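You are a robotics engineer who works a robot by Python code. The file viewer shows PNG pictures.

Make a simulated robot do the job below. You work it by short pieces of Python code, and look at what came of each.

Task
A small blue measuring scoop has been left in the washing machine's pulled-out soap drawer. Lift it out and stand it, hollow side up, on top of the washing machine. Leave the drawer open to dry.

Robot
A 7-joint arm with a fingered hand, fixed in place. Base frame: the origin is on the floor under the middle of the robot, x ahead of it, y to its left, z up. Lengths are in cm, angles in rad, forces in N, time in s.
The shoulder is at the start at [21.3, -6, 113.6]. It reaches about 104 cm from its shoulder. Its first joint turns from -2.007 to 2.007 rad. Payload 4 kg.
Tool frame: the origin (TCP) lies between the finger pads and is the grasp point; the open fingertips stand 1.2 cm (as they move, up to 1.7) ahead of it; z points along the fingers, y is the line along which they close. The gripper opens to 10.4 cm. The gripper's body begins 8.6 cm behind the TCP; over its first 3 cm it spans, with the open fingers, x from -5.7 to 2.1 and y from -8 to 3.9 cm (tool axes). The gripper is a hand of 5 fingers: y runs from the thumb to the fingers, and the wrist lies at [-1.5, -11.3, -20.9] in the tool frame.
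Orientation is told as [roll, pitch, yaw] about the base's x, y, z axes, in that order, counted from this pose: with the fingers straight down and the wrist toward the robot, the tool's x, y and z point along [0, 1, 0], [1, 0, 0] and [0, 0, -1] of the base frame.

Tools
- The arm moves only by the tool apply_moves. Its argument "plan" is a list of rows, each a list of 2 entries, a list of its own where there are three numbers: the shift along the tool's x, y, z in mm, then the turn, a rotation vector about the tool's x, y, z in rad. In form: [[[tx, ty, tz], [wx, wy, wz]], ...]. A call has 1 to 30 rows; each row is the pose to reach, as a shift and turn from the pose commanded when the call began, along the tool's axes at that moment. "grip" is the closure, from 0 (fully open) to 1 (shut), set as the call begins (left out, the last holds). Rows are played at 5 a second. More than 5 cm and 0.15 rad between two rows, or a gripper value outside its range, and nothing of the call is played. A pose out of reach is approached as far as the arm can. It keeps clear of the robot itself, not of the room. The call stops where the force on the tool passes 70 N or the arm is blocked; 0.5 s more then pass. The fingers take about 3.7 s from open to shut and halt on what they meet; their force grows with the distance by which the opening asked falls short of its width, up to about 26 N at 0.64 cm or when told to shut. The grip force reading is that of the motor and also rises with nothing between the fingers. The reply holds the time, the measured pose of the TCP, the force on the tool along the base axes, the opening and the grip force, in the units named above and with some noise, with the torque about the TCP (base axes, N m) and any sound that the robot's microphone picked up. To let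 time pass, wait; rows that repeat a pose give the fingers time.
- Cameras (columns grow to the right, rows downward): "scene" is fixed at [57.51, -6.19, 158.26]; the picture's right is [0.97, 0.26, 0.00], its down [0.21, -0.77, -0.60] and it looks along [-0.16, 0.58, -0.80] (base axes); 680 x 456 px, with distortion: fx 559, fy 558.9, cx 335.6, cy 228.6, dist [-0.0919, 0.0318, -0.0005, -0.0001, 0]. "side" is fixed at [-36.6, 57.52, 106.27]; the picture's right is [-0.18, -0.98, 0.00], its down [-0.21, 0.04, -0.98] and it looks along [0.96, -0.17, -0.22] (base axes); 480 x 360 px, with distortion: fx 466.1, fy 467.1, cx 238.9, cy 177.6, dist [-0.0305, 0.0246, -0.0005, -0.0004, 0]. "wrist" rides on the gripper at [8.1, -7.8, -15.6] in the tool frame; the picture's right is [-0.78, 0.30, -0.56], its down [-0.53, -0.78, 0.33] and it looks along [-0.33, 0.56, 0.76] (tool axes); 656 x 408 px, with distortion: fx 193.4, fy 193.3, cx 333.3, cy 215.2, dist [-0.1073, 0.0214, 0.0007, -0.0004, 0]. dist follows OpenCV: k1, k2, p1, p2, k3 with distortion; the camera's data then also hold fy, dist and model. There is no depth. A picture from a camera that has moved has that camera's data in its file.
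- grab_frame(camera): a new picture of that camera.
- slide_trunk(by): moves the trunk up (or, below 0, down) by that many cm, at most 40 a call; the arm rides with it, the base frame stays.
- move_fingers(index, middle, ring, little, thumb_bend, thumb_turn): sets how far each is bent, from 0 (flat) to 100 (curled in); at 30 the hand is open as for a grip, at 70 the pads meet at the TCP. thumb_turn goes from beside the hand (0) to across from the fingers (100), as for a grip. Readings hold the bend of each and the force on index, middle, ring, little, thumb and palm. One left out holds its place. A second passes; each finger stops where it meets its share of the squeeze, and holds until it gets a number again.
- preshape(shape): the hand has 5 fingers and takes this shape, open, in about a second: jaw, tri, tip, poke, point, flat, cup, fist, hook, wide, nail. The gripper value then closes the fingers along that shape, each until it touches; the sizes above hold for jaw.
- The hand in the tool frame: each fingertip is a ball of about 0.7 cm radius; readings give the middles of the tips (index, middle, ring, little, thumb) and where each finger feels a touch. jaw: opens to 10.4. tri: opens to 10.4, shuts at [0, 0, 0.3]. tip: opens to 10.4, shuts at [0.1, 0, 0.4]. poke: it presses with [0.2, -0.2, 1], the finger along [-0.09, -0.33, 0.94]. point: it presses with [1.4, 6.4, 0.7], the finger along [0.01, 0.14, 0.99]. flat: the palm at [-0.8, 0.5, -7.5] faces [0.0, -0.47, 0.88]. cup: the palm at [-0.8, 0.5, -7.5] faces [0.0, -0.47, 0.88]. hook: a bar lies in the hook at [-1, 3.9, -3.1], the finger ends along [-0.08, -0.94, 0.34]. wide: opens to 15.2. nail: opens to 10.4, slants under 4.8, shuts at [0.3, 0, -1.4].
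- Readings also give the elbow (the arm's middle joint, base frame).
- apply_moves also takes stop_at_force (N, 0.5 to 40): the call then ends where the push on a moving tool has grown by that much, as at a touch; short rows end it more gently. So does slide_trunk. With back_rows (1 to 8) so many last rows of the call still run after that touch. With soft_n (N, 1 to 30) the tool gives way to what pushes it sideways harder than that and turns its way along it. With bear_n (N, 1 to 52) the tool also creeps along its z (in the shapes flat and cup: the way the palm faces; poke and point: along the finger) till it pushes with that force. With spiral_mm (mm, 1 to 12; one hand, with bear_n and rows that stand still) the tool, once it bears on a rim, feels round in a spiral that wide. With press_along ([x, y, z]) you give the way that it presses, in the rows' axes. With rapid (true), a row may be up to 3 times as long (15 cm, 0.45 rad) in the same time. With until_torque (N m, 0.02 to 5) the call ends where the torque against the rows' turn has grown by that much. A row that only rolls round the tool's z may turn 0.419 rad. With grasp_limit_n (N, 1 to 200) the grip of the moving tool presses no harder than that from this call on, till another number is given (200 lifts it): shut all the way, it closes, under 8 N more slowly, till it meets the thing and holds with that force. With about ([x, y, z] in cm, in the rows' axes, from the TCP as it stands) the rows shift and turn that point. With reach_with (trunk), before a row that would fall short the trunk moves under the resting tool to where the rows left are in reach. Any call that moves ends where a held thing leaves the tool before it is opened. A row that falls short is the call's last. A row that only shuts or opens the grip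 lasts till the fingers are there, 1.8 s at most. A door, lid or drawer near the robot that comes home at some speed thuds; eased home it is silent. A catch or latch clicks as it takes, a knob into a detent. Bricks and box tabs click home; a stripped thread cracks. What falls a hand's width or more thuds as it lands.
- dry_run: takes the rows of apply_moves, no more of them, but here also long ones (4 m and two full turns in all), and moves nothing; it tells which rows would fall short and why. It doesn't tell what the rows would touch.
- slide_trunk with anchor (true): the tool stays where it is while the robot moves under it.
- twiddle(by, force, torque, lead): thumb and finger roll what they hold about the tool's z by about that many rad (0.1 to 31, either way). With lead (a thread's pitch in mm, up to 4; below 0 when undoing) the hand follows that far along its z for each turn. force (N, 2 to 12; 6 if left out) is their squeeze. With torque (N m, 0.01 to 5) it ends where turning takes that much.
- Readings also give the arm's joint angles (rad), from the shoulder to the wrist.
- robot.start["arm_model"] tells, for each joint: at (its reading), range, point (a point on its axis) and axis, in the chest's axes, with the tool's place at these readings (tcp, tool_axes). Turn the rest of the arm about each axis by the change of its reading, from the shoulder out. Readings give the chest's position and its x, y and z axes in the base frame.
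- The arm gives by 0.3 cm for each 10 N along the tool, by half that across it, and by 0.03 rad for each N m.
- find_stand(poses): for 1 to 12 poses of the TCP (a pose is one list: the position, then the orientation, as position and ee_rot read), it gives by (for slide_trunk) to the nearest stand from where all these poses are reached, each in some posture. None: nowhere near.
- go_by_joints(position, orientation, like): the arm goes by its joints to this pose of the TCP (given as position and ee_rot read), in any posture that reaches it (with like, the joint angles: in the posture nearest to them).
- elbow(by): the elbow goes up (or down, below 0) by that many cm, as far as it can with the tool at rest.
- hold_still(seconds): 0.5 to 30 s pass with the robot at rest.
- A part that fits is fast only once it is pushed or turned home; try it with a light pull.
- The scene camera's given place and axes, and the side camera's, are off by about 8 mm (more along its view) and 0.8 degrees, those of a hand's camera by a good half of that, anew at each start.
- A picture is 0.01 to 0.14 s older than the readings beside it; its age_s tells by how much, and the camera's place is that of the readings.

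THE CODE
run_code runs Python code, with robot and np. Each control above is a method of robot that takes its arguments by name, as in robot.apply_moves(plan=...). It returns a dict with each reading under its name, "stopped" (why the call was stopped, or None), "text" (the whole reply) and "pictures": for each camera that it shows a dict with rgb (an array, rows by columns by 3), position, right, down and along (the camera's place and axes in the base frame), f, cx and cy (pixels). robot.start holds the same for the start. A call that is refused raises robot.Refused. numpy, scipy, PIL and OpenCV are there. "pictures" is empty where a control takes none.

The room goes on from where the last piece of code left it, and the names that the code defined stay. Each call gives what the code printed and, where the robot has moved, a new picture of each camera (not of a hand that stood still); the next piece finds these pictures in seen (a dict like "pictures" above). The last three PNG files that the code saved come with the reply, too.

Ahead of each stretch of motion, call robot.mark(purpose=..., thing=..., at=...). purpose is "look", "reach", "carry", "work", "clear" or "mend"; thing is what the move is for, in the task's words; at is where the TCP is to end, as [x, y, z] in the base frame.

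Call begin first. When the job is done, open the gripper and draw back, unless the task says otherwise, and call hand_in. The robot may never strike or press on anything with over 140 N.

Request:
begin()

```text
The code runs in /workdir/runs/start0.
t: 0.0
position: [16.07, 59.28, 103.6]
ee_rot: [-0.002, 0.0, -0.001]
force: [0.6, -0.2, -0.7]
torque: [0.01, -0.01, -0.03]
width: 10.34
gripper_force: 0.0
shape: jaw
bend: [30.0, 30.0, 30.0, 30.0, 30.0, 97.0]
finger forces: [0.0, 0.0, 0.0, 0.0, 0.0, 0.1]
fingertips: [[0.56, 5.85, 0.3], [-1.07, 5.93, 0.38], [-2.78, 5.92, 0.03], [-4.33, 5.67, -1.93], [0.05, -5.88, 0.19]]
joint angles: [-1.414, 0.871, 0.716, 1.386, 2.044, -1.536, -0.792]
elbow: [24.43, 28.19, 138.8]
trunk travel left (down, up): [-67.1, 23.9]
chest position: [21.34, 0.06, 113.47]
chest axes: [[1.0, -0.0002, -0.0004], [0.0002, 1.0, -0.001], [0.0004, 0.001, 1.0]]
at 0 s; pictures: scene, wrist, side
```

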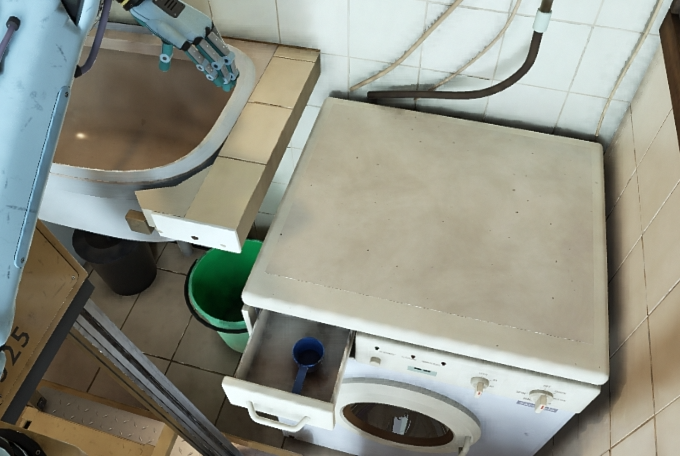

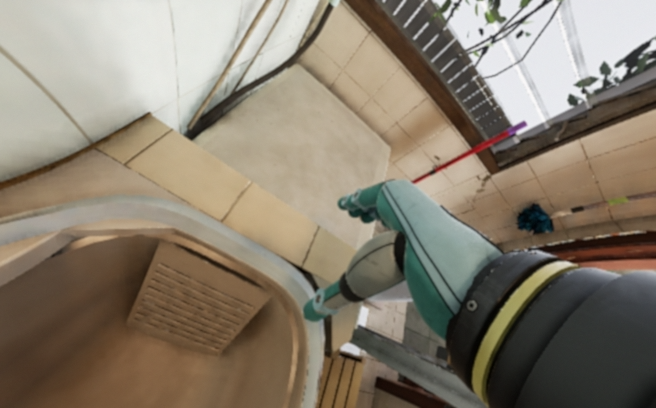

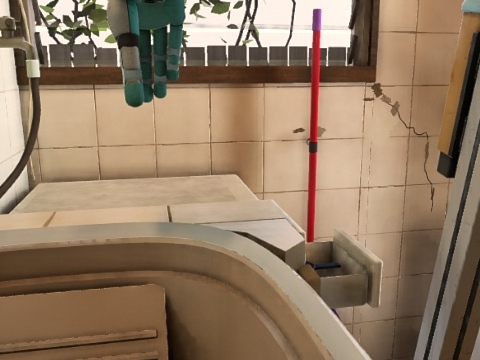

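```python
import cv2, json
from PIL import Image
st=robot.start
print({k:v for k,v in st.items() if k not in('pictures','text')})
P=st['pictures']
for c in P: print(c,{k:v for k,v in P[c].items() if k!='rgb'})
def crop(rgb,x0,y0,x1,y1,s,name):
    im=Image.fromarray(np.asarray(rgb).astype(np.uint8)).crop((x0,y0,x1,y1)).resize(((x1-x0)*s,(y1-y0)*s),Image.BICUBIC); im.save(name)
crop(P['scene']['rgb'],210,290,380,440,6,'a.png')
crop(P['side']['rgb'],280,215,400,320,8,'b.png')
crop(P['scene']['rgb'],0,0,680,456,2,'c.png')
```

```text
{'stopped': None, 't': 0.0, 'position': [16.07, 59.28, 103.6], 'ee_rot': [-0.002, 0.0, -0.001], 'force': [0.6, -0.2, -0.7], 'torque': [0.01, -0.01, -0.03], 'width': 10.34, 'gripper_force': 0.0, 'shape': 'jaw', 'bend': [30.0, 30.0, 30.0, 30.0, 30.0, 97.0], 'finger forces': [0.0, 0.0, 0.0, 0.0, 0.0, 0.1], 'fingertips': [[0.56, 5.85, 0.3], [-1.07, 5.93, 0.38], [-2.78, 5.92, 0.03], [-4.33, 5.67, -1.93], [0.05, -5.88, 0.19]], 'joint angles': [-1.414, 0.871, 0.716, 1.386, 2.044, -1.536, -0.792], 'elbow': [24.43, 28.19, 138.8], 'trunk travel left (down, up)': [-67.1, 23.9], 'chest position': [21.34, 0.06, 113.47], 'chest axes': [[1.0, -0.0002, -0.0004], [0.0002, 1.0, -0.001], [0.0004, 0.001, 1.0]], 'arm_model': {'at': [-1.41302, 0.87179, 0.71558, 1.38579, 2.04396, -1.53641, -0.79273], 'range': [[-1.95477, 1.95477], [-0.31416, 2.70526], [-2.56563, 2.56563], [0.03491, 2.56563], [-2.86234, 2.86234], [-2.00713, 2.00713], [-3.00197, 3.00197]], 'point': [[-0.05, -6.1, -9.96], [-0.05, -6.11, 0.04], [1.48, 3.5, 8.24], [2.75, 28.25, 25.04], [-2.85, 39.36, 22.6], [-16.65, 57.57, 11.12], [-12.44, 57.58, 5.53]], 'axis': [[0.0004, 0.001, -1.0], [-0.9876, 0.1571, -0.0003], [0.1199, 0.7553, 0.6443], [-0.8118, -0.2989, 0.5016], [-0.5396, 0.7121, -0.4491], [0.5684, 0.7017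, 0.4296], [0.6022, 0.001, -0.7984]], 'slides': [False, False, False, False, False, False, False], 'tcp': [-5.3, 59.1, -9.79], 'tool_axes': [[-0.0004, 1.0, 0.001], [1.0, 0.0004, 0.0004], [0.0004, 0.001, -1.0]]}}
scene {'position': array([ 57.51,  -6.19, 158.26]), 'right': array([0.9662, 0.2576, 0.    ]), 'down': array([ 0.2052, -0.7697, -0.6046]), 'along': array([-0.1557,  0.5842, -0.7965]), 'f': 559.0, 'cx': 335.6, 'cy': 228.6, 'fy': 558.9, 'dist': array([-0.0919,  0.0318, -0.0005, -0.0001,  0.    ]), 'model': 'radial', 'age_s': 0.121}
wrist {'position': array([  8.39,  67.47, 119.19]), 'right': array([ 0.2955, -0.7755,  0.5579]), 'down': array([-0.7773, -0.5347, -0.3316]), 'along': array([ 0.5554, -0.3357, -0.7608]), 'f': 193.4, 'cx': 333.3, 'cy': 215.2, 'fy': 193.3, 'dist': array([-0.1073,  0.0214,  0.0007, -0.0004,  0.    ]), 'model': 'radial', 'age_s': 0.107}
side {'position': array([-36.6 ,  57.52, 106.27]), 'right': array([-0.1762, -0.9844,  0.    ]), 'down': array([-0.2119,  0.0379, -0.9766]), 'along': array([ 0.9613, -0.172 , -0.2152]), 'f': 466.1, 'cx': 238.9, 'cy': 177.6, 'fy': 467.1, 'dist': array([-0.0305,  0.0246, -0.0005, -0.0004,  0.    ]), 'model': 'radial', 'age_s': 0.136}
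at 0 s; pictures: a.png, b.png, c.png
```

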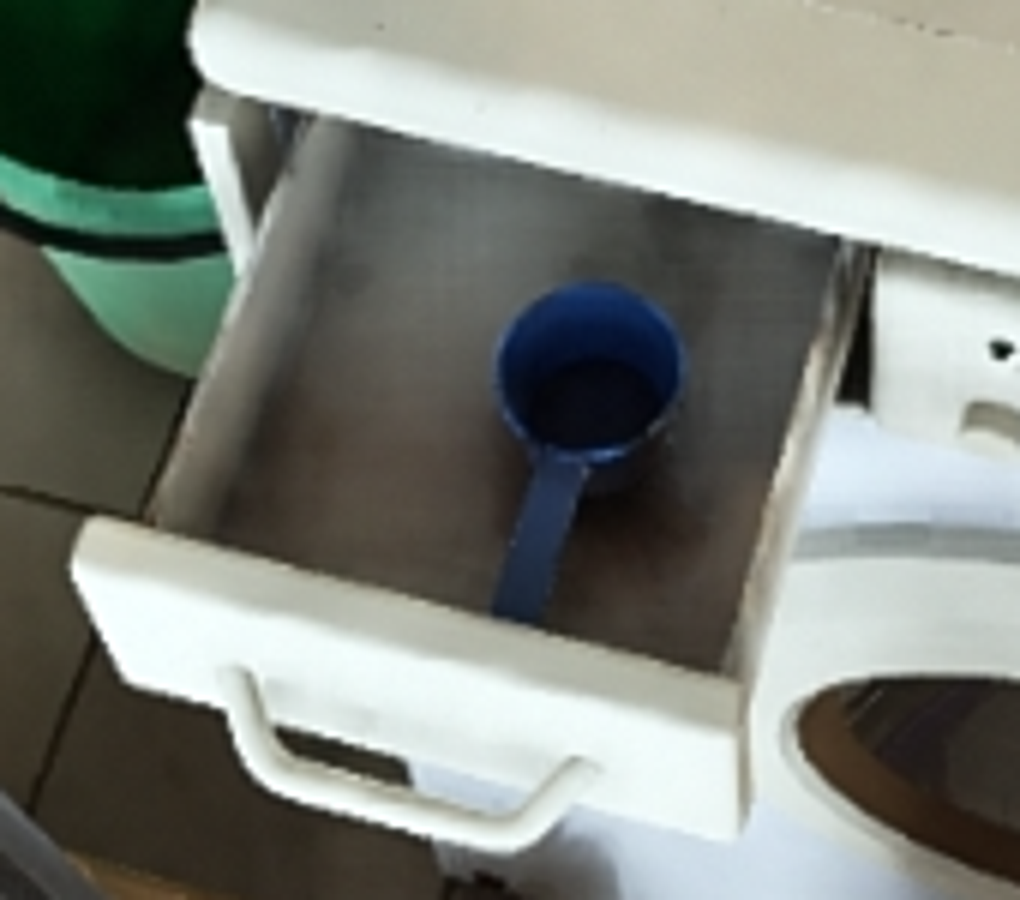

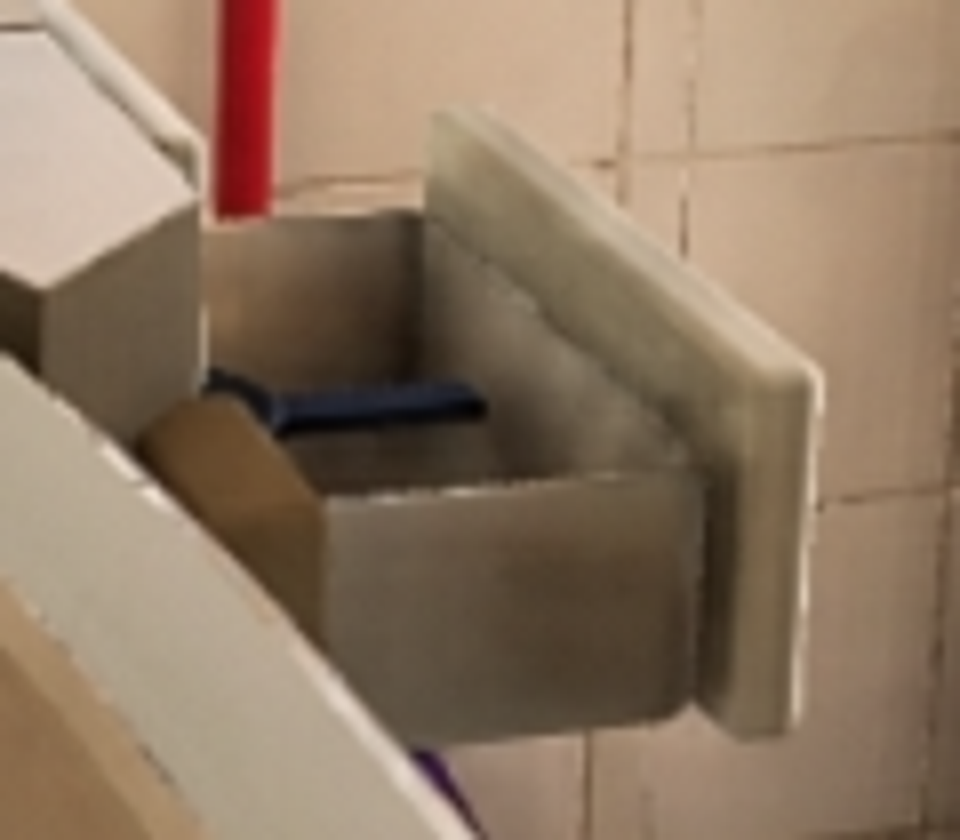

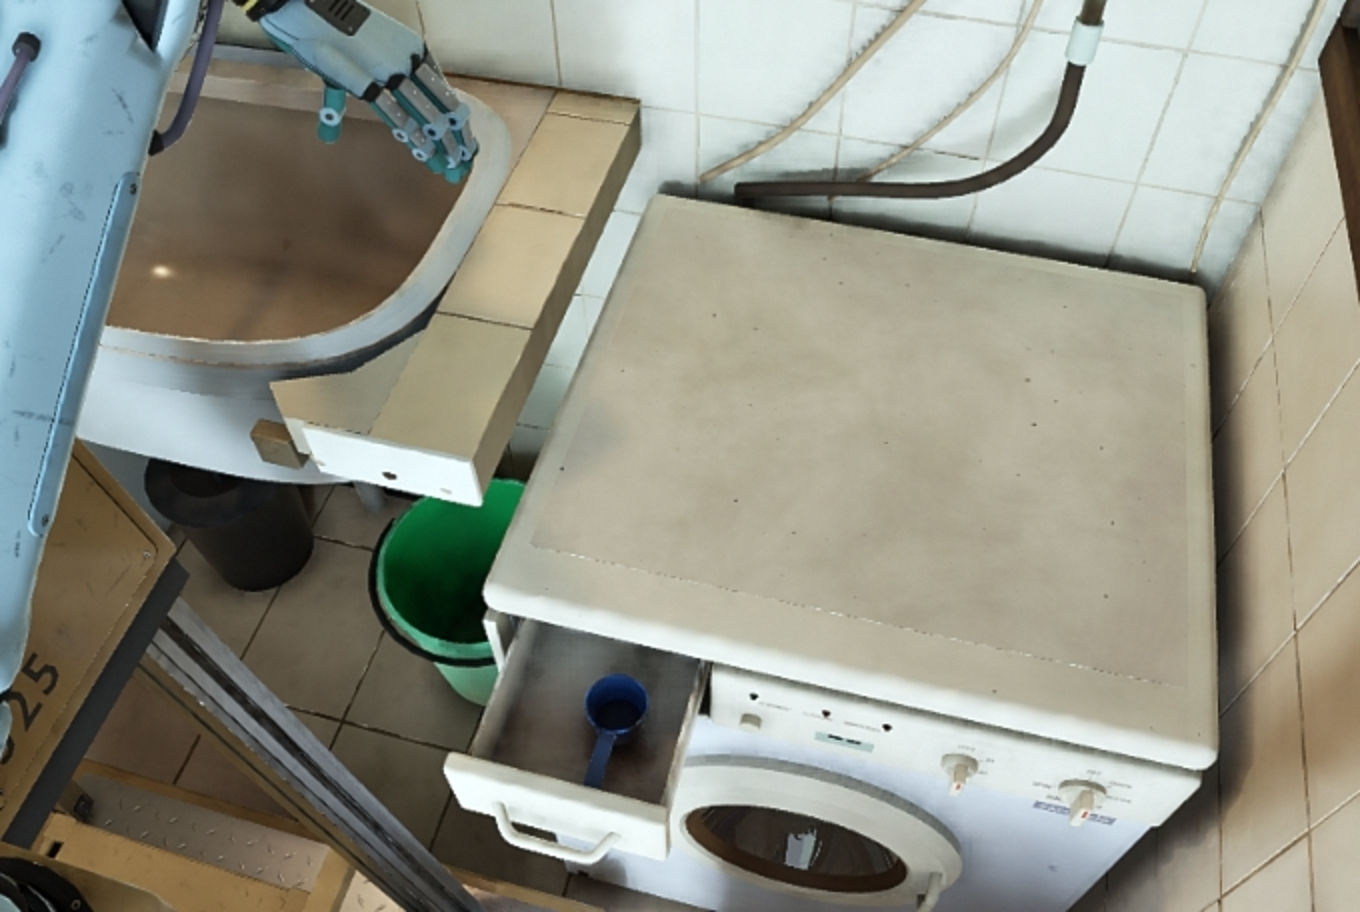

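```python
def K(c): return np.array([[c['f'],0,c['cx']],[0,c.get('fy',c['f']),c['cy']],[0,0,1.]])
def ray(c,u,v):
    p=cv2.undistortPointsIter(np.array([[[u,v]]],float),K(c),np.array(c['dist'],float),None,None,(cv2.TERM_CRITERIA_COUNT|cv2.TERM_CRITERIA_EPS,100,1e-9))[0,0]
    d=p[0]*np.array(c['right'])+p[1]*np.array(c['down'])+np.array(c['along'])
    return np.array(c['position'],float),d/np.linalg.norm(d)
def proj(c,X):
    X=np.atleast_2d(X).astype(float)-c['position']
    Y=np.stack([X@c['right'],X@c['down'],X@c['along']],1)
    return cv2.projectPoints(Y,np.zeros(3),np.zeros(3),K(c),np.array(c['dist'],float))[0][:,0]
def tri(*rs):
    A=np.zeros((3,3));b=np.zeros(3)
    for o,d in rs:
        M=np.eye(3)-np.outer(d,d);A+=M;b+=M@o
    x=np.linalg.solve(A,b)
    return x.round(2),[round(float(np.linalg.norm(np.cross(x-o,d))),2) for o,d in rs]
def onz(c,u,v,z):
    o,d=ray(c,u,v);return (o+d*(z-o[2])/d[2]).round(2)
S=P['scene'];D=P['side'];W=P['wrist']
a=lambda x,y:(210+x/6-.5,290+y/6-.5)
b=lambda x,y:(280+x/8-.5,215+y/8-.5)
for n,p,q in [('front inner L',a(92,517),b(757,372)),('front inner R',a(738,682),b(432,112)),('front outer L',a(72,560),b(820,370)),('handle root',a(562,455),b(280,405)),('wall L front',a(150,522),b(700,470)),('wall R front',a(735,675),b(425,212)),('mach back R',(602,143),(40,183)),('mach front R',(608,374),(236,175))]:
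    print(n,tri(ray(S,*p),ray(D,*q)))
print('mach back R w',tri(ray(S,602,143),ray(W,298,65),ray(D,40,183)))
print('mach front R w',tri(ray(S,608,374),ray(W,390,148),ray(D,236,175)))
for z in (83,84,85,86):
    print(z,[onz(S,*p,z) for p in [(327,97),(602,143),(608,374),(243,292)]])
R0=np.array([[0,1,0],[1,0,0],[0,0,-1.]]).T
tips=np.array(st['position'])+np.array(st['fingertips'])@R0.T
print(proj(S,tips),proj(D,tips),proj(W,tips))
crop(S['rgb'],130,0,260,110,8,'a.png')
crop(D['rgb'],90,0,210,120,8,'b.png')
crop(W['rgb'],0,0,656,408,2,'c.png')
```

```text
front inner L (array([32.03, 22.06, 75.59]), [0.09, 0.09])
front inner R (array([49.46, 22.36, 75.55]), [0.06, 0.06])
front outer L (array([31.93, 20.75, 75.59]), [0.16, 0.16])
handle root (array([42.56, 28.8 , 70.97]), [0.08, 0.08])
wall L front (array([32.77, 23.02, 73.17]), [0.26, 0.26])
wall R front (array([48.95, 23.  , 73.2 ]), [0.3, 0.3])
mach back R (array([89.63, 88.06, 78.6 ]), [0.02, 0.02])
mach front R (array([89.23, 35.83, 78.88]), [0.0, 0.0])
mach back R w (array([89.12, 87.1 , 78.44]), [0.79, 1.53, 0.88])
mach front R w (array([88.69, 35.47, 78.69]), [0.66, 1.14, 0.53])
83 [array([32.27, 81.61, 83.  ]), array([87.85, 82.82, 83.  ]), array([87.59, 33.66, 83.  ]), array([32.03, 33.27, 83.  ])]
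84 [array([32.6 , 80.44, 84.  ]), array([87.45, 81.63, 84.  ]), array([87.19, 33.13, 84.  ]), array([32.37, 32.74, 84.  ])]
85 [array([32.94, 79.27, 85.  ]), array([87.04, 80.45, 85.  ]), array([86.79, 32.6 , 85.  ]), array([32.71, 32.22, 85.  ])]
86 [array([33.27, 78.11, 86.  ]), array([86.64, 79.27, 86.  ]), array([86.39, 32.07, 86.  ]), array([33.04, 31.7 , 86.  ])]
[[226.19565775  71.85769248]
 [222.84295272  78.57199666]
 [218.24556033  83.44275622]
 [210.67477091  79.05314542]
 [158.06214689  62.52193868]] [[135.16792451  99.90998431]
 [148.83575261 100.39502782]
 [162.88953276  97.35729984]
 [175.25829756  81.00928191]
 [135.87012767 104.95836825]] [[342.45667084 205.02139194]
 [352.71297143 212.39156206]
 [365.08553102 219.15443658]
 [385.86976452 222.58882016]
 [309.87839522 312.95667876]]
at 0 s; pictures: a.png, b.png, c.png
```

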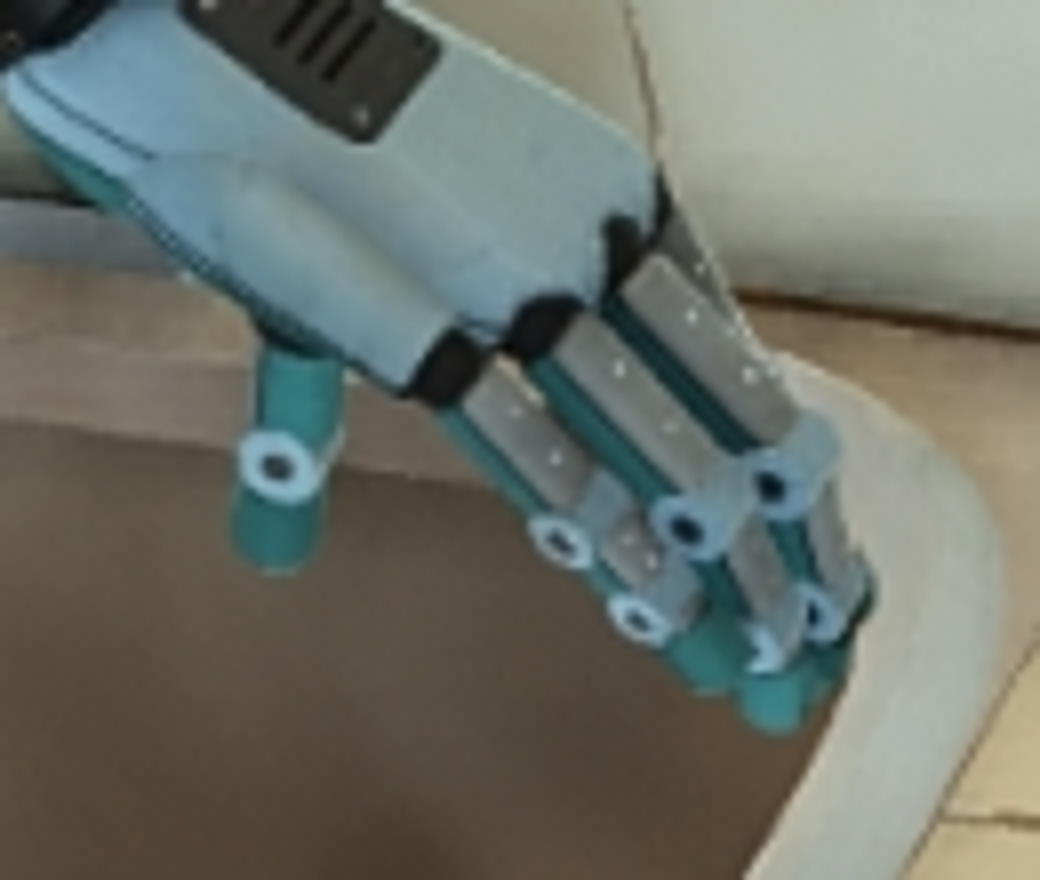

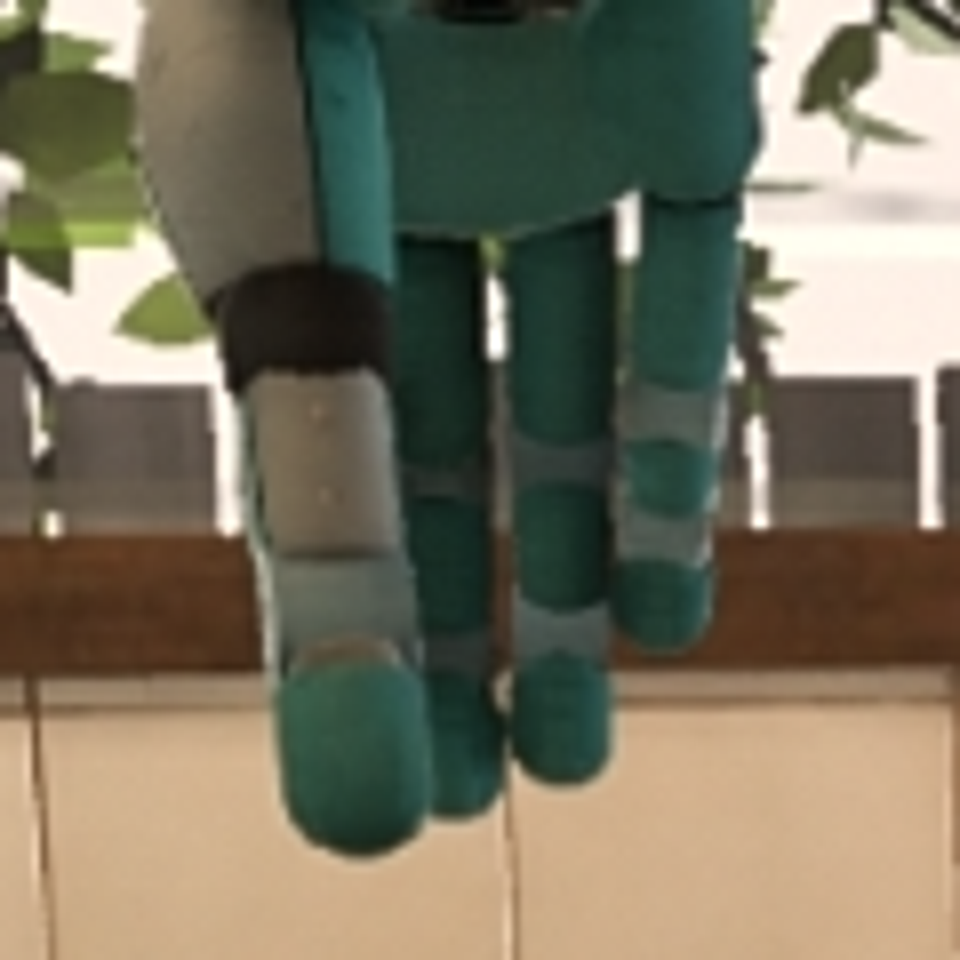

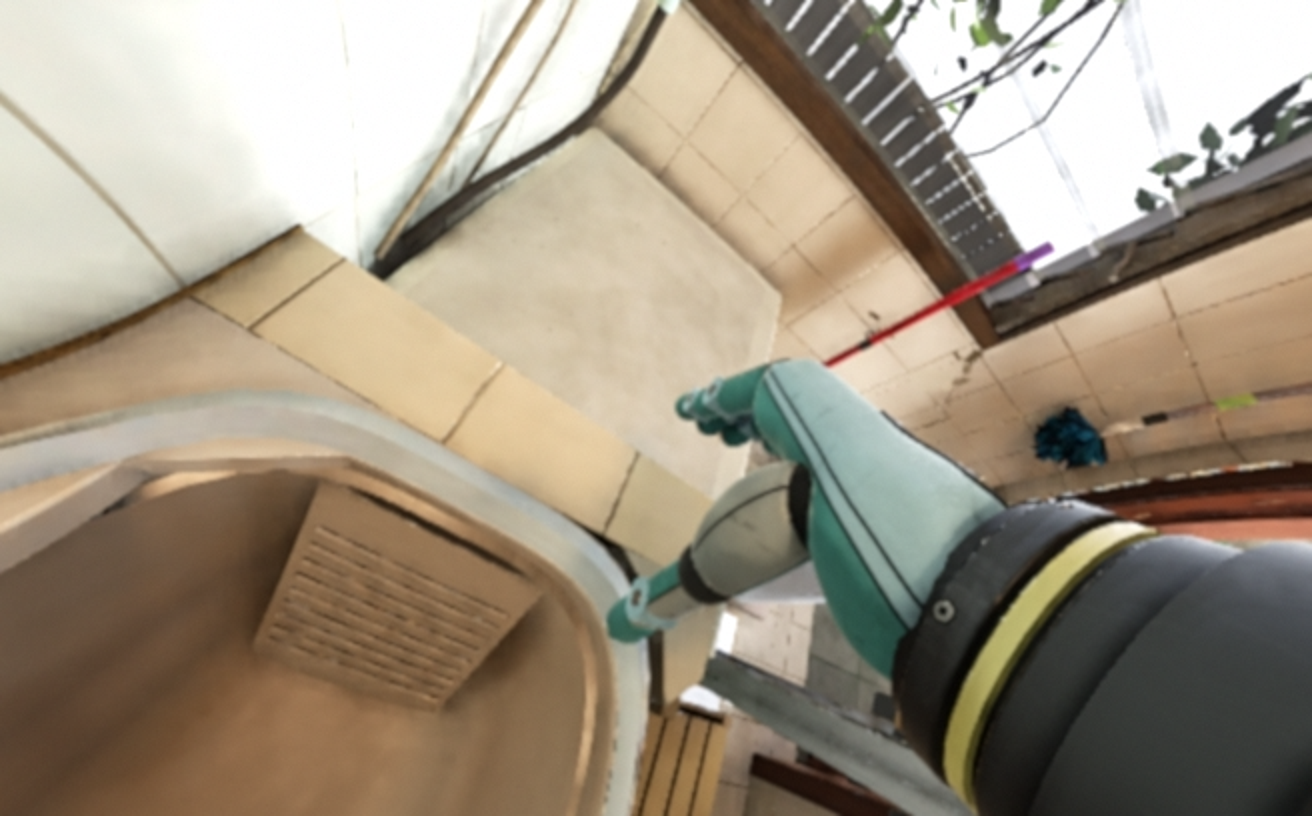

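```python
from scipy.spatial.transform import Rotation as Rot
from scipy.optimize import least_squares
rim=[a(590,282),a(686,365),a(495,370),a(600,462),a(660,305),a(520,312),a(660,430),a(520,435)]
Q=np.array([onz(S,*p,71) for p in rim]);print(Q)
f=least_squares(lambda x:np.hypot(Q[:,0]-x[0],Q[:,1]-x[1])-x[2],[42,31,2.5]);print(f.x)
print('ledge front R top',tri(ray(S,236,230),ray(D,*b(195,200))))
print('ledge front L top',tri(ray(S,151,210),ray(D,*b(45,290))))
print('ledge joint',tri(ray(S,265.5,164),ray(D,168,206),ray(W,319,226)),tri(ray(S,218,156),ray(D,170,222),ray(W,302,266)))
print('front edge',[onz(S,*a(*p),77) for p in [(230,95),(560,170),(1000,275)]],[onz(S,*a(*p),78.7) for p in [(230,20),(560,90),(1000,200)]])
print('handle',[onz(S,*a(*p),71) for p in [(540,450),(588,462),(492,612),(542,622)]])
def Rof(e): return Rot.from_euler('xyz',e).as_matrix()@R0
def rows_from(p0,Ra,poses):
    return [[list(map(float,Ra.T@(np.array(p)-p0)*10)),list(map(float,Rot.from_matrix(Ra.T@R).as_rotvec()))] for p,R in poses]
p0=np.array(st['position']);Ra=Rof(st['ee_rot'])
r=robot.dry_run(plan=rows_from(p0,Ra,[([30,44,100],R0),([41.5,31,88],R0),([41.5,31,78],R0),([41.5,31,69],R0),([41.5,31,88],R0),([52,50,86],R0),([52,50,81],R0)]))
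print(r['text'])
print(robot.find_stand(poses=[[41.5,31,69,0,0,0],[41.5,31,88,0,0,0],[52,50,81,0,0,0]])['text'])
```

```text
[[41.84 34.13 71.  ]
 [45.18 32.36 71.  ]
 [40.03 30.82 71.  ]
 [43.67 28.93 71.  ]
 [43.97 33.95 71.  ]
 [40.18 32.71 71.  ]
 [45.01 30.28 71.  ]
 [41.3  29.12 71.  ]]
[42.62911437 31.51533479  2.72773454]
ledge front R top (array([26.22, 39.8 , 84.29]), [3.44, 3.44])
ledge front L top (array([12.56, 42.9 , 86.19]), [0.39, 0.39])
ledge joint (array([27.81, 55.96, 87.8 ]), [0.49, 0.4, 0.69]) (array([19.01, 55.93, 88.02]), [0.57, 0.58, 0.63])
front edge [array([31.68, 34.21, 77.  ]), array([41.17, 34.36, 77.  ]), array([53.42, 34.36, 77.  ])] [array([31.4 , 35.58, 78.7 ]), array([40.8 , 35.85, 78.7 ]), array([53.03, 35.66, 78.7 ])]
handle [array([41.96, 28.84, 71.  ]), array([43.35, 28.85, 71.  ]), array([42.08, 24.03, 71.  ]), array([43.47, 24.11, 71.  ])]
every row is in reach
fingertips at the last pose, as now bent (base frame): [[57.8, 50.6, 80.8], [57.9, 48.9, 80.7], [57.9, 47.2, 81.1], [57.7, 45.7, 83.0], [46.1, 50.0, 80.9]]
by: 0.0
at 0 s; pictures: scene, wrist, side
```

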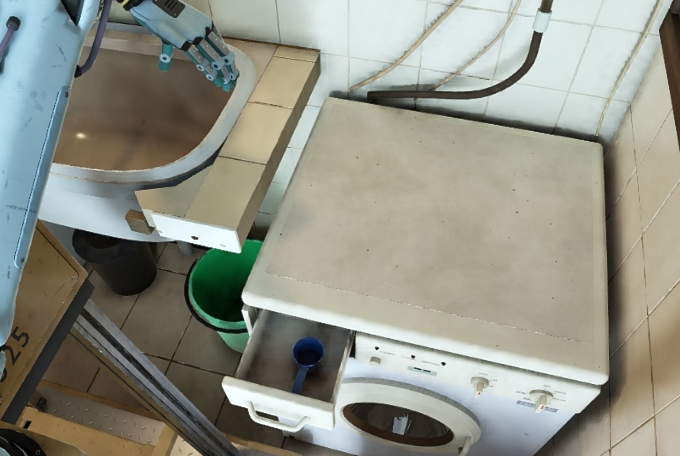

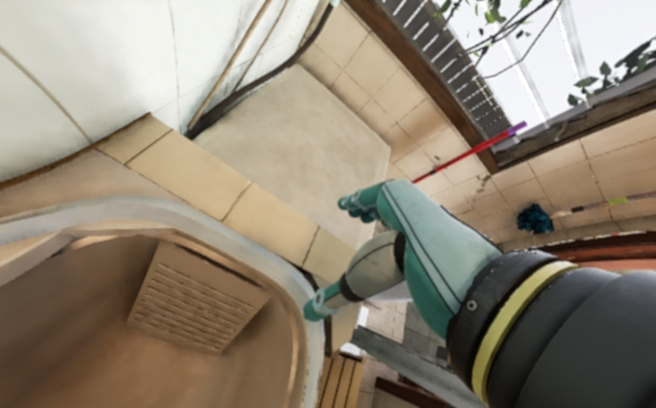

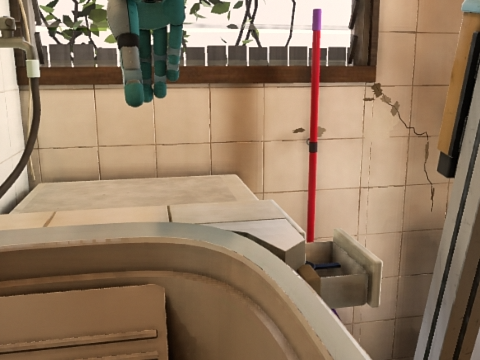

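```python
from scipy.spatial.transform import Slerp
from math import comb
cmd={'p':np.array(st['position']),'R':Rof(st['ee_rot'])}
log=[]
def show(r):
    print({k:v for k,v in r.items() if k not in('pictures','text','chest axes','arm_model')})
def path(ctrl,Rend,n):
    C=np.array([cmd['p']]+[np.array(c,float) for c in ctrl]);m=len(C)-1
    u=np.linspace(0,1,400)
    B=sum(comb(m,i)*(u**i*(1-u)**(m-i))[:,None]*C[i] for i in range(m+1))
    L=np.r_[0,np.cumsum(np.linalg.norm(np.diff(B,axis=0),axis=1))]
    sl=Slerp([0,1],Rot.from_matrix([cmd['R'],Rend]))
    out=[]
    for k in range(1,n+1):
        t=k/n;s=min(1,3*t*t-2*t**3)
        out.append((np.array([np.interp(s*L[-1],L,B[:,j]) for j in range(3)]),sl(s).as_matrix()))
    return out
def go(poses,**kw):
    r=robot.apply_moves(plan=rows_from(cmd['p'],cmd['R'],poses),**kw)
    if r['stopped']:
        cmd['p']=np.array(r['position']);cmd['R']=Rof(r['ee_rot'])
    else:
        cmd['p']=np.array(poses[-1][0],float);cmd['R']=poses[-1][1]
    log.append(r);show(r);return r
Rg=Rof([0.16,0,0]);print(Rg)
tgt=[41.4,28.8,84]
ps=path([[36,38,103],[41.4,27,97],tgt],Rg,20)
d=robot.dry_run(plan=rows_from(cmd['p'],cmd['R'],ps));print(d['text'])
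if 'every row is in reach' in d['text']:
    robot.mark(purpose='reach',thing='blue measuring scoop',at=[41.4,31.3,69])
    r=robot.preshape(shape='tri');show(r)
    r1=go(ps,grip=0.27)
```

```text
[[ 0.          1.          0.        ]
 [ 0.98722728  0.          0.15931821]
 [ 0.15931821  0.         -0.98722728]]
every row is in reach
fingertips at the last pose, as now bent (base frame): [[47.2, 29.4, 83.9], [47.3, 27.8, 83.5], [47.3, 26.0, 83.6], [47.1, 24.2, 85.2], [35.5, 28.8, 83.9]]
{'stopped': None, 't': 0.9, 'position': [16.02, 59.26, 103.6], 'ee_rot': [-0.002, 0.0, -0.001], 'force': [-0.1, 0.6, 0.7], 'torque': [0.01, -0.01, 0.0], 'width': 10.24, 'gripper_force': 0.1, 'shape': 'tri', 'bend': [31.0, 30.0, 92.0, 92.0, 30.0, 97.0], 'finger forces': [0.0, 0.1, 0.1, 0.1, 0.0, 0.1], 'fingertips': [[0.86, 5.8, 0.32], [-0.95, 5.85, 0.37], [-2.5, -0.78, -5.04], [-3.73, -0.88, -5.49], [0.05, -5.88, 0.19]], 'joint angles': [-1.414, 0.873, 0.716, 1.386, 2.046, -1.538, -0.794], 'elbow': [24.43, 28.19, 138.8], 'trunk travel left (down, up)': [-67.1, 23.9], 'chest position': [21.34, 0.06, 113.47]}
{'stopped': None, 't': 6.2, 'position': [41.39, 28.77, 83.97], 'ee_rot': [0.161, 0.0, 0.004], 'force': [-0.4, -0.3, -0.9], 'torque': [-0.01, 0.03, -0.02], 'width': 7.73, 'gripper_force': 0.1, 'shape': 'tri', 'bend': [41.0, 41.0, 95.0, 96.0, 40.0, 99.0], 'finger forces': [0.0, 0.1, 0.1, 0.0, 0.0, 0.0], 'fingertips': [[0.96, 4.5, 0.36], [-0.92, 4.43, 0.4], [-2.52, -0.67, -5.45], [-3.51, -0.8, -6.18], [0.04, -4.7, 0.25]], 'joint angles': [-0.831, 0.82, 0.492, 2.52, 1.054, -1.037, 0.169], 'elbow': [42.63, 19.96, 139.8], "joints allow a turn about the tool's z of": [4.712, -0.175], 'trunk travel left (down, up)': [-67.1, 23.9], 'chest position': [21.41, 0.03, 113.57]}
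at 6 s; pictures: scene, wrist, side
```

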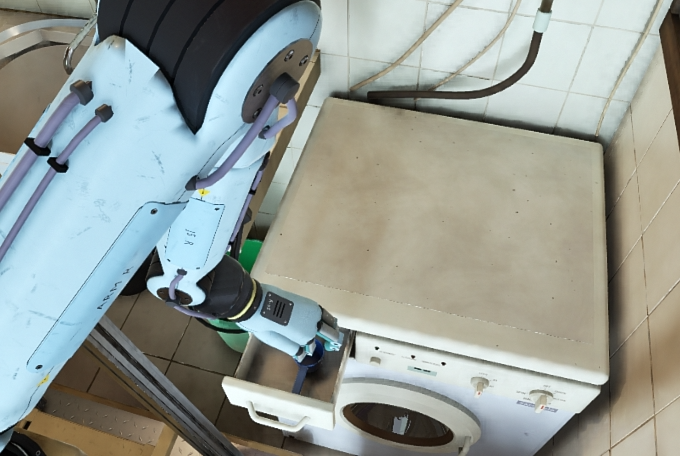

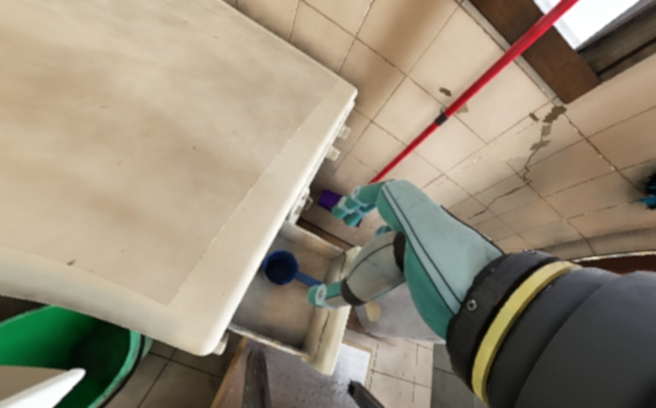

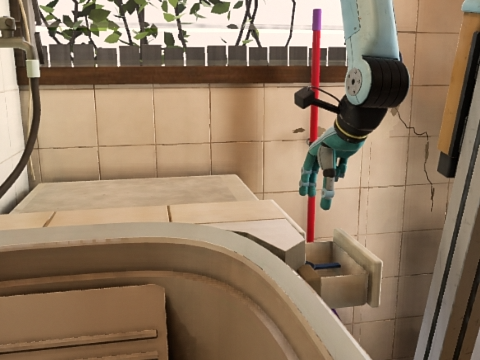

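```python
P1={k:dict(v) for k,v in seen.items()}
def tipsof(r): return np.array(r['position'])+np.array(r['fingertips'])@Rof(r['ee_rot']).T
t1=tipsof(r1);print(t1)
for c in P1: print(c,proj(P1[c],t1).round(1).tolist())
crop(P1['wrist']['rgb'],215,180,375,390,6,'a.png')
crop(P1['side']['rgb'],280,120,400,320,6,'b.png')
crop(P1['scene']['rgb'],250,280,370,400,8,'c.png')
```

```text
[[45.88594283 29.79328661 83.76854885]
 [45.82334047 27.94374677 83.42769209]
 [40.73344962 25.40627269 88.94554823]
 [40.60782753 24.31154174 89.50740518]
 [36.68971936 28.83075845 83.72964535]]
scene [[322.3, 330.0], [318.5, 342.0], [276.7, 331.8], [272.9, 336.7], [261.2, 321.3]]
wrist [[335.9, 211.8], [348.3, 221.4], [392.3, 259.9], [407.4, 265.4], [314.3, 298.6]]
side [[305.7, 195.7], [315.0, 197.1], [339.0, 173.8], [345.2, 170.6], [327.8, 209.0]]
at 6 s; pictures: a.png, b.png, c.png
```

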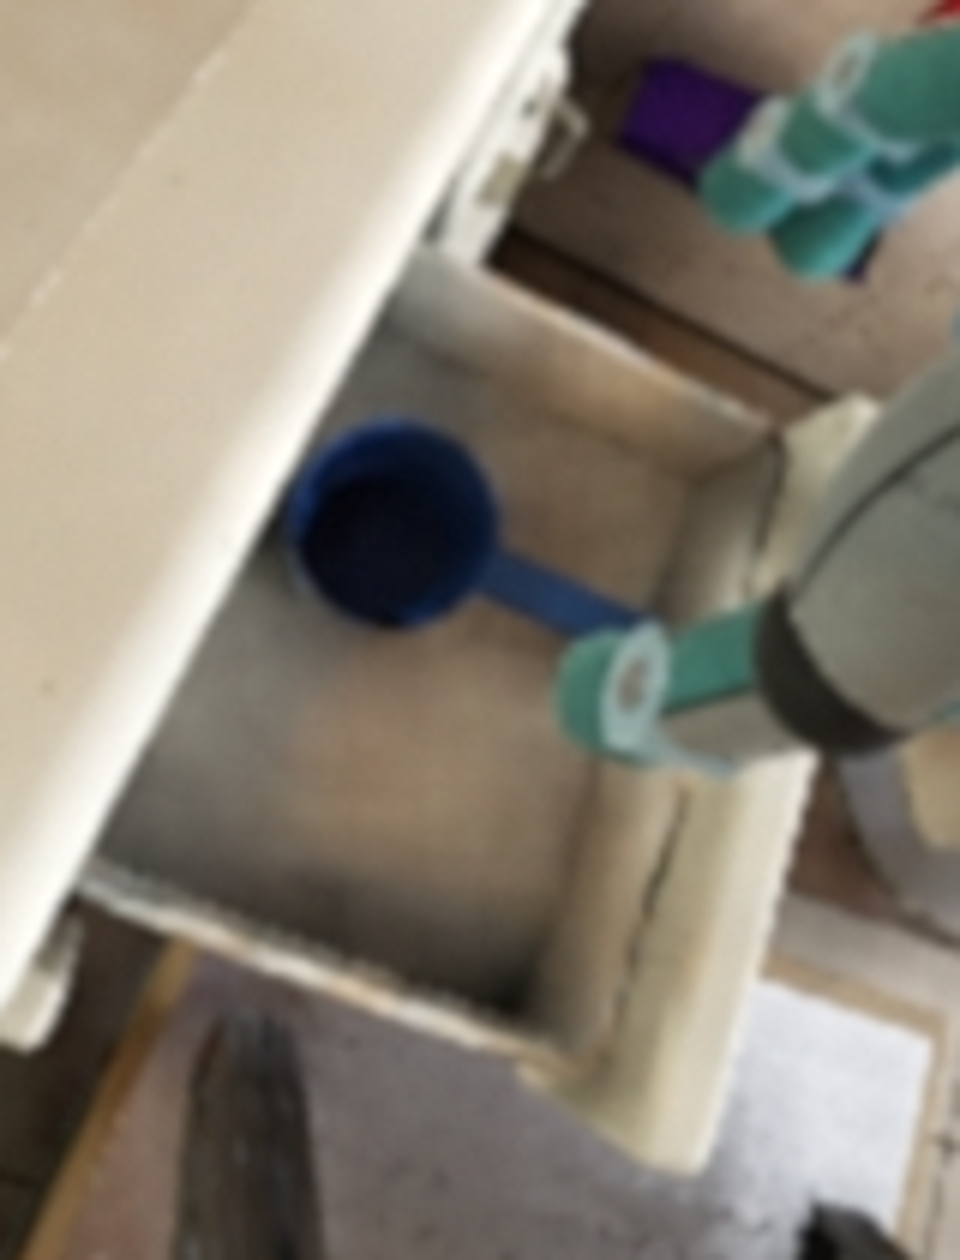

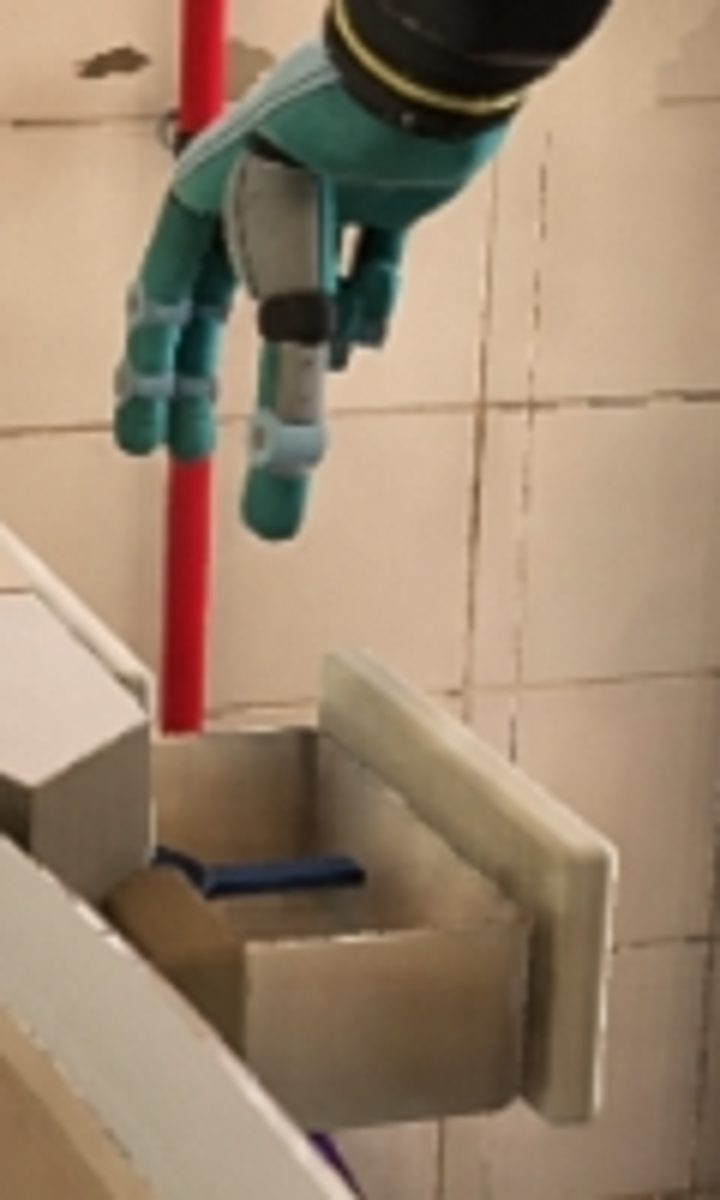

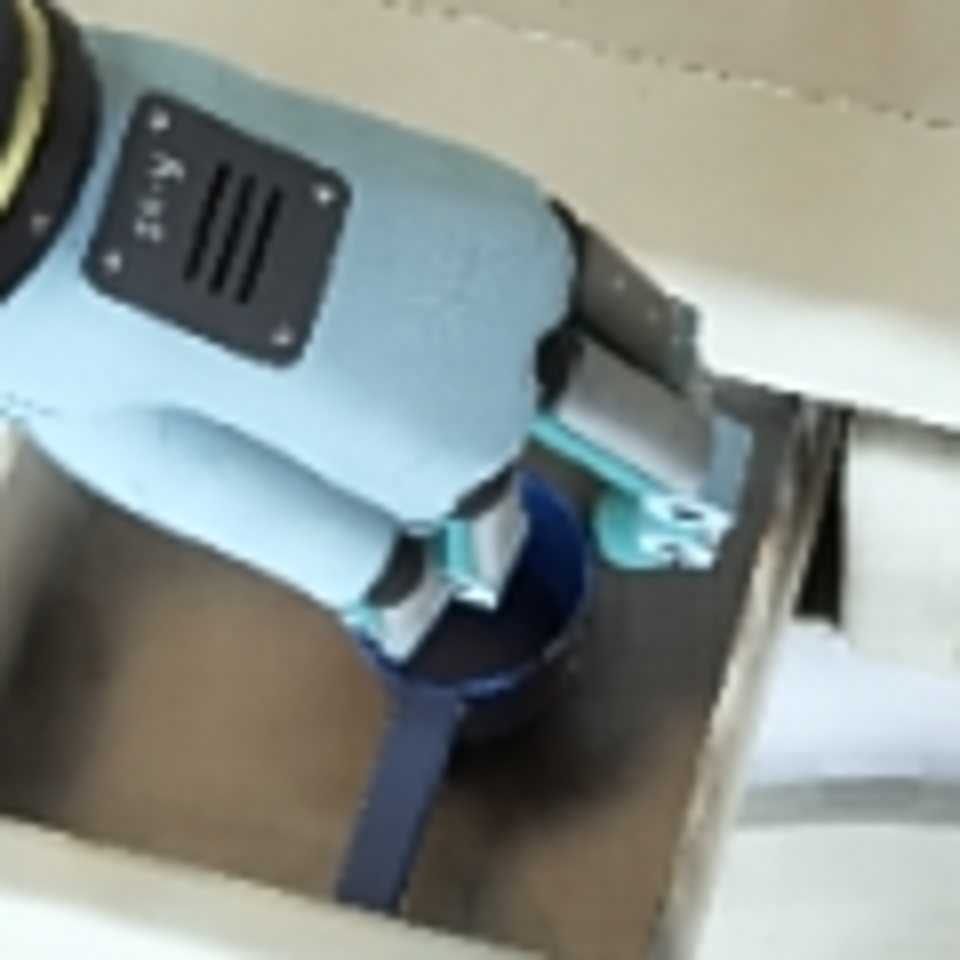

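```python
w1=lambda x,y:(215+x/6-.5,180+y/6-.5)
d1=lambda x,y:(280+x/6-.5,120+y/6-.5)
W1=P1['wrist']
cams={'S':(S,0),'D':(D,1),'W0':(W,2),'W1':(W1,2)}
t0=tipsof(st)
known=[('S',t0[4],(164.1,65.8)),('S',t0[2],(226,87)),('S',t0[3],(218,82.3)),('D',t0[4],(134.3,97.6)),('D',t0[2],(159.5,91.7)),('D',t0[3],(172.2,74.7)),('D',t0[1],(146.3,95.3)),
('D',t1[0],d1(139,432)),('D',t1[1],d1(191,438)),('D',t1[4],d1(272,510)),('S',t1[1],(250+630/8-.5,280+535/8-.5)),('W1',t1[0],w1(737,198)),('W1',t1[1],w1(812,243)),('W1',t1[4],w1(610,698))]
unk={'root':[('S',a(562,455)),('D',b(280,405)),('W1',w1(490,568))],
'cup':[('S',a(590,372)),('W1',w1(395,525))],
'wallR':[('D',b(425,212)),('W1',w1(778,435))],
'wallL':[('D',b(700,470)),('W1',w1(590,1080))],
'panR':[('S',a(738,682)),('D',b(432,112)),('W1',w1(850,398))],
'panL':[('S',a(92,517)),('D',b(757,372)),('W1',w1(645,1160))],
'mFR':[('S',(608,374)),('D',(236,175)),('W0',(390,148)),('W1',(357,89))],
'mBR':[('S',(602,143)),('D',(40,183)),('W0',(298,65))],
'seamL':[('S',(266,272)),('W1',(168,306))],
'l1':[('S',(265.5,164)),('D',(168,206)),('W0',(319,226))],
'l2':[('S',(218,156)),('D',(170,222)),('W0',(302,266))]}
def adj(c,x):
    M=np.stack([c['right'],c['down'],c['along']],1);M2=M@Rot.from_rotvec(x[3:]).as_matrix()
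    d=dict(c);d['position']=c['position']+M@x[:3];d['right'],d['down'],d['along']=M2.T;return d
def solve():
    names=list(unk)
    x0=np.r_[np.zeros(18),np.concatenate([tri(*[ray(cams[c][0],*p) for c,p in unk[n]])[0] for n in names])]
    sig=np.r_[[.6,.6,1,.01,.01,.01]*2,[.35,.35,.5,.006,.006,.006]]
    def res(x):
        C={k:adj(c,x[6*i:6*i+6]) for k,(c,i) in cams.items()}
        o=[x[:18]/sig]
        for c,X,p in known:o.append((proj(C[c],X)[0]-p)/1.0)
        for j,n in enumerate(names):
            for c,p in unk[n]:o.append((proj(C[c],x[18+3*j:21+3*j])[0]-p)/(2 if n[0] in 'ms' else 1))
        return np.concatenate(o)
    f=least_squares(res,x0,loss='soft_l1');x=f.x
    print(x[:18].reshape(3,6).round(3),np.abs(f.fun).max(),f.fun.std())
    for j,n in enumerate(names):print(n,x[18+3*j:21+3*j].round(2))
    return x,{k:adj(c,x[6*i:6*i+6]) for k,(c,i) in cams.items()}
xb,C=solve()
zr=xb[23]
print('rim w',[onz(C['W1'],*w1(*p),zr) for p in [(290,525),(498,525),(395,420),(395,630)]])
print('lip w',[onz(C['W1'],*w1(*p),77) for p in [(420,250),(280,490),(100,840)]])
print('lip s',[onz(C['S'],*a(*p),76) for p in [(230,95),(560,170),(1000,275)]])
print('wallR w',[onz(C['W1'],*w1(*p),72.5) for p in [(490,275),(640,350),(770,425)]])
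for z in (65,66,67):print('floor',z,onz(C['W1'],*w1(690,485),z),onz(C['W1'],*w1(525,1010),z))
```

```text
[[-0.339 -0.404  0.338 -0.    -0.012  0.009]
 [-0.121  0.775 -0.047  0.001  0.007  0.004]
 [-0.122  0.097 -0.443  0.001 -0.002 -0.   ]] 1.3853142225894999 0.49895642590525835
root [40.9  28.92 70.87]
cup [40.92 31.61 70.83]
wallR [47.15 23.08 72.87]
wallL [31.16 22.94 72.92]
panR [47.84 22.48 75.31]
panL [30.31 22.31 75.42]
mFR [87.39 35.43 78.69]
mBR [87.61 86.69 78.65]
seamL [31.42 39.8  79.49]
l1 [26.87 55.95 87.78]
l2 [18.08 55.97 88.07]
rim w [array([39.82, 33.95, 70.83]), array([42.08, 29.18, 70.83]), array([43.41, 32.81, 70.83]), array([38.6 , 30.5 , 70.83])]
lip w [array([45.09, 34.37, 77.  ]), array([39.  , 34.54, 77.  ]), array([32.27, 34.45, 77.  ])]
lip s [array([29.68, 34.87, 76.  ]), array([39.34, 34.96, 76.  ]), array([51.76, 34.87, 76.  ])]
wallR w [array([47.63, 32.4 , 72.5 ]), array([47.73, 27.75, 72.5 ]), array([47.53, 23.39, 72.5 ])]
floor 65 [47.86 22.61 65.  ] [31.65 22.1  65.  ]
floor 66 [47.45 22.94 66.  ] [31.69 22.45 66.  ]
floor 67 [47.05 23.27 67.  ] [31.74 22.79 67.  ]
at 6 s; pictures: none, as the robot has not moved
```

```python
for n,p,q in [('PIP',w1(845,65),d1(132,300)),('DIP',w1(762,135),d1(118,380)),('thumbIP',w1(635,685),d1(258,438))]:
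    X,e=tri(ray(C['W1'],*p),ray(C['D'],*q));print(n,X,e,(Rof(r1['ee_rot']).T@(X-r1['position'])).round(2))
G=np.array([40.9,31.55,69.5])
ps=path([[40.8,30.2,77],[40.85,30.9,73.6]],Rg,9)
print(robot.dry_run(plan=rows_from(cmd['p'],cmd['R'],ps+[(G,Rg),([40.9,30.3,78],Rg),([41,30.3,86],Rg),([50,48,87],Rg),([50,50,82],Rg)]))['text'])
```

```text
PIP [45.9  30.12 88.11] [0.08, 0.08] [ 1.98  4.52 -3.87]
DIP [45.98 30.38 85.52] [0.19, 0.19] [ 1.82  4.6  -1.27]
thumbIP [36.52 29.38 85.94] [0.07, 0.07] [ 0.94 -4.87 -1.84]
every row is in reach
fingertips at the last pose, as now bent (base frame): [[54.5, 51.0, 81.9], [54.5, 49.2, 81.6], [49.3, 46.6, 87.1], [49.2, 45.5, 87.5], [45.4, 50.0, 81.8]]
at 6 s; pictures: scene, wrist, side
```

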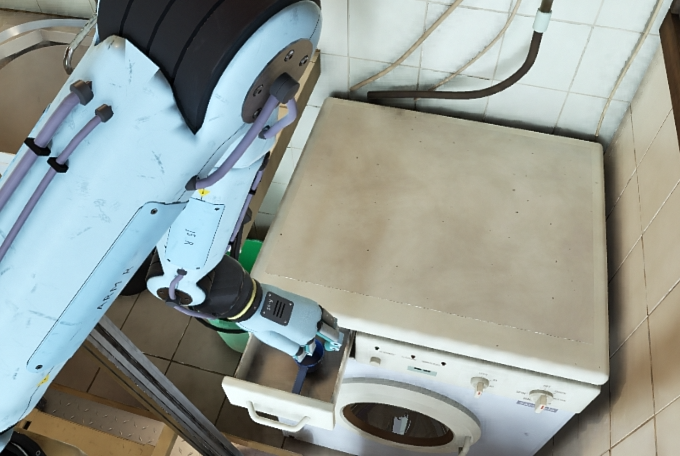

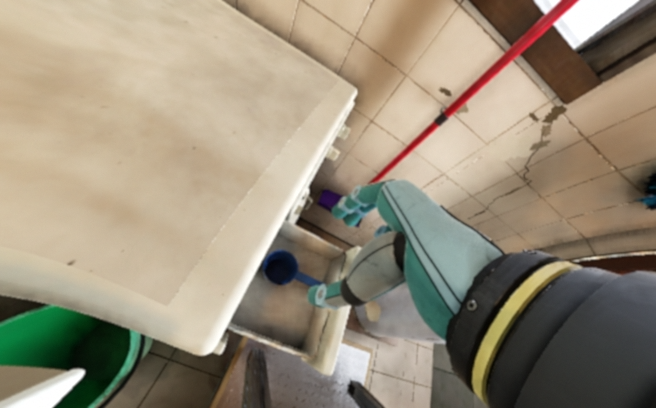

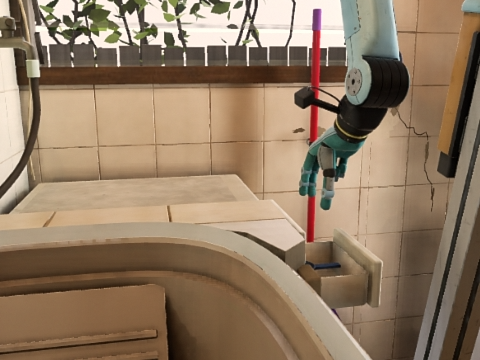

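```python
G=np.array([40.95,31.55,69.5])
robot.mark(purpose='reach',thing='blue measuring scoop',at=G.tolist())
A=cmd['p'].copy()
ps=[]
for k in range(1,29):
    s=k/28;p=A+(G-A)*s;p[0]=A[0]+(G[0]-A[0])*min(1,2*s);ps.append((p,Rg))
r2=go(ps,stop_at_force=5)
```

```text
{'stopped': "stopped in row 27: the force on the tool changed by as much as was asked; the commanded pose now lies on the row's line, as far along as the tool got", 't': 12.4, 'position': [40.72, 31.15, 71.27], 'ee_rot': [0.161, 0.0, 0.004], 'force': [-6.4, 0.7, -1.6], 'torque': [-0.03, -0.04, -0.04], 'width': 7.63, 'gripper_force': 0.1, 'shape': 'tri', 'bend': [41.0, 42.0, 95.0, 96.0, 40.0, 99.0], 'finger forces': [0.0, 4.5, 0.0, 0.1, 0.1, 0.0], 'fingertips': [[0.96, 4.5, 0.36], [-0.77, 4.24, 0.32], [-2.52, -0.67, -5.45], [-3.51, -0.8, -6.18], [0.04, -4.7, 0.25]], 'touch': [None, [-0.81, 6.25, -1.8], None, None, None], 'joint angles': [-0.915, 1.185, 0.398, 2.311, 0.908, -1.15, 0.283], 'elbow': [44.88, 27.21, 125.91], "joints allow a turn about the tool's z of": [4.887, -5.236], 'trunk travel left (down, up)': [-67.1, 23.9], 'chest position': [21.4, 0.04, 113.57], 'stopped in row 27': "the force on the tool changed by as much as was asked; the commanded pose now lies on the row's line, as far along as the tool got"}
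at 12 s; pictures: scene, wrist, side
```

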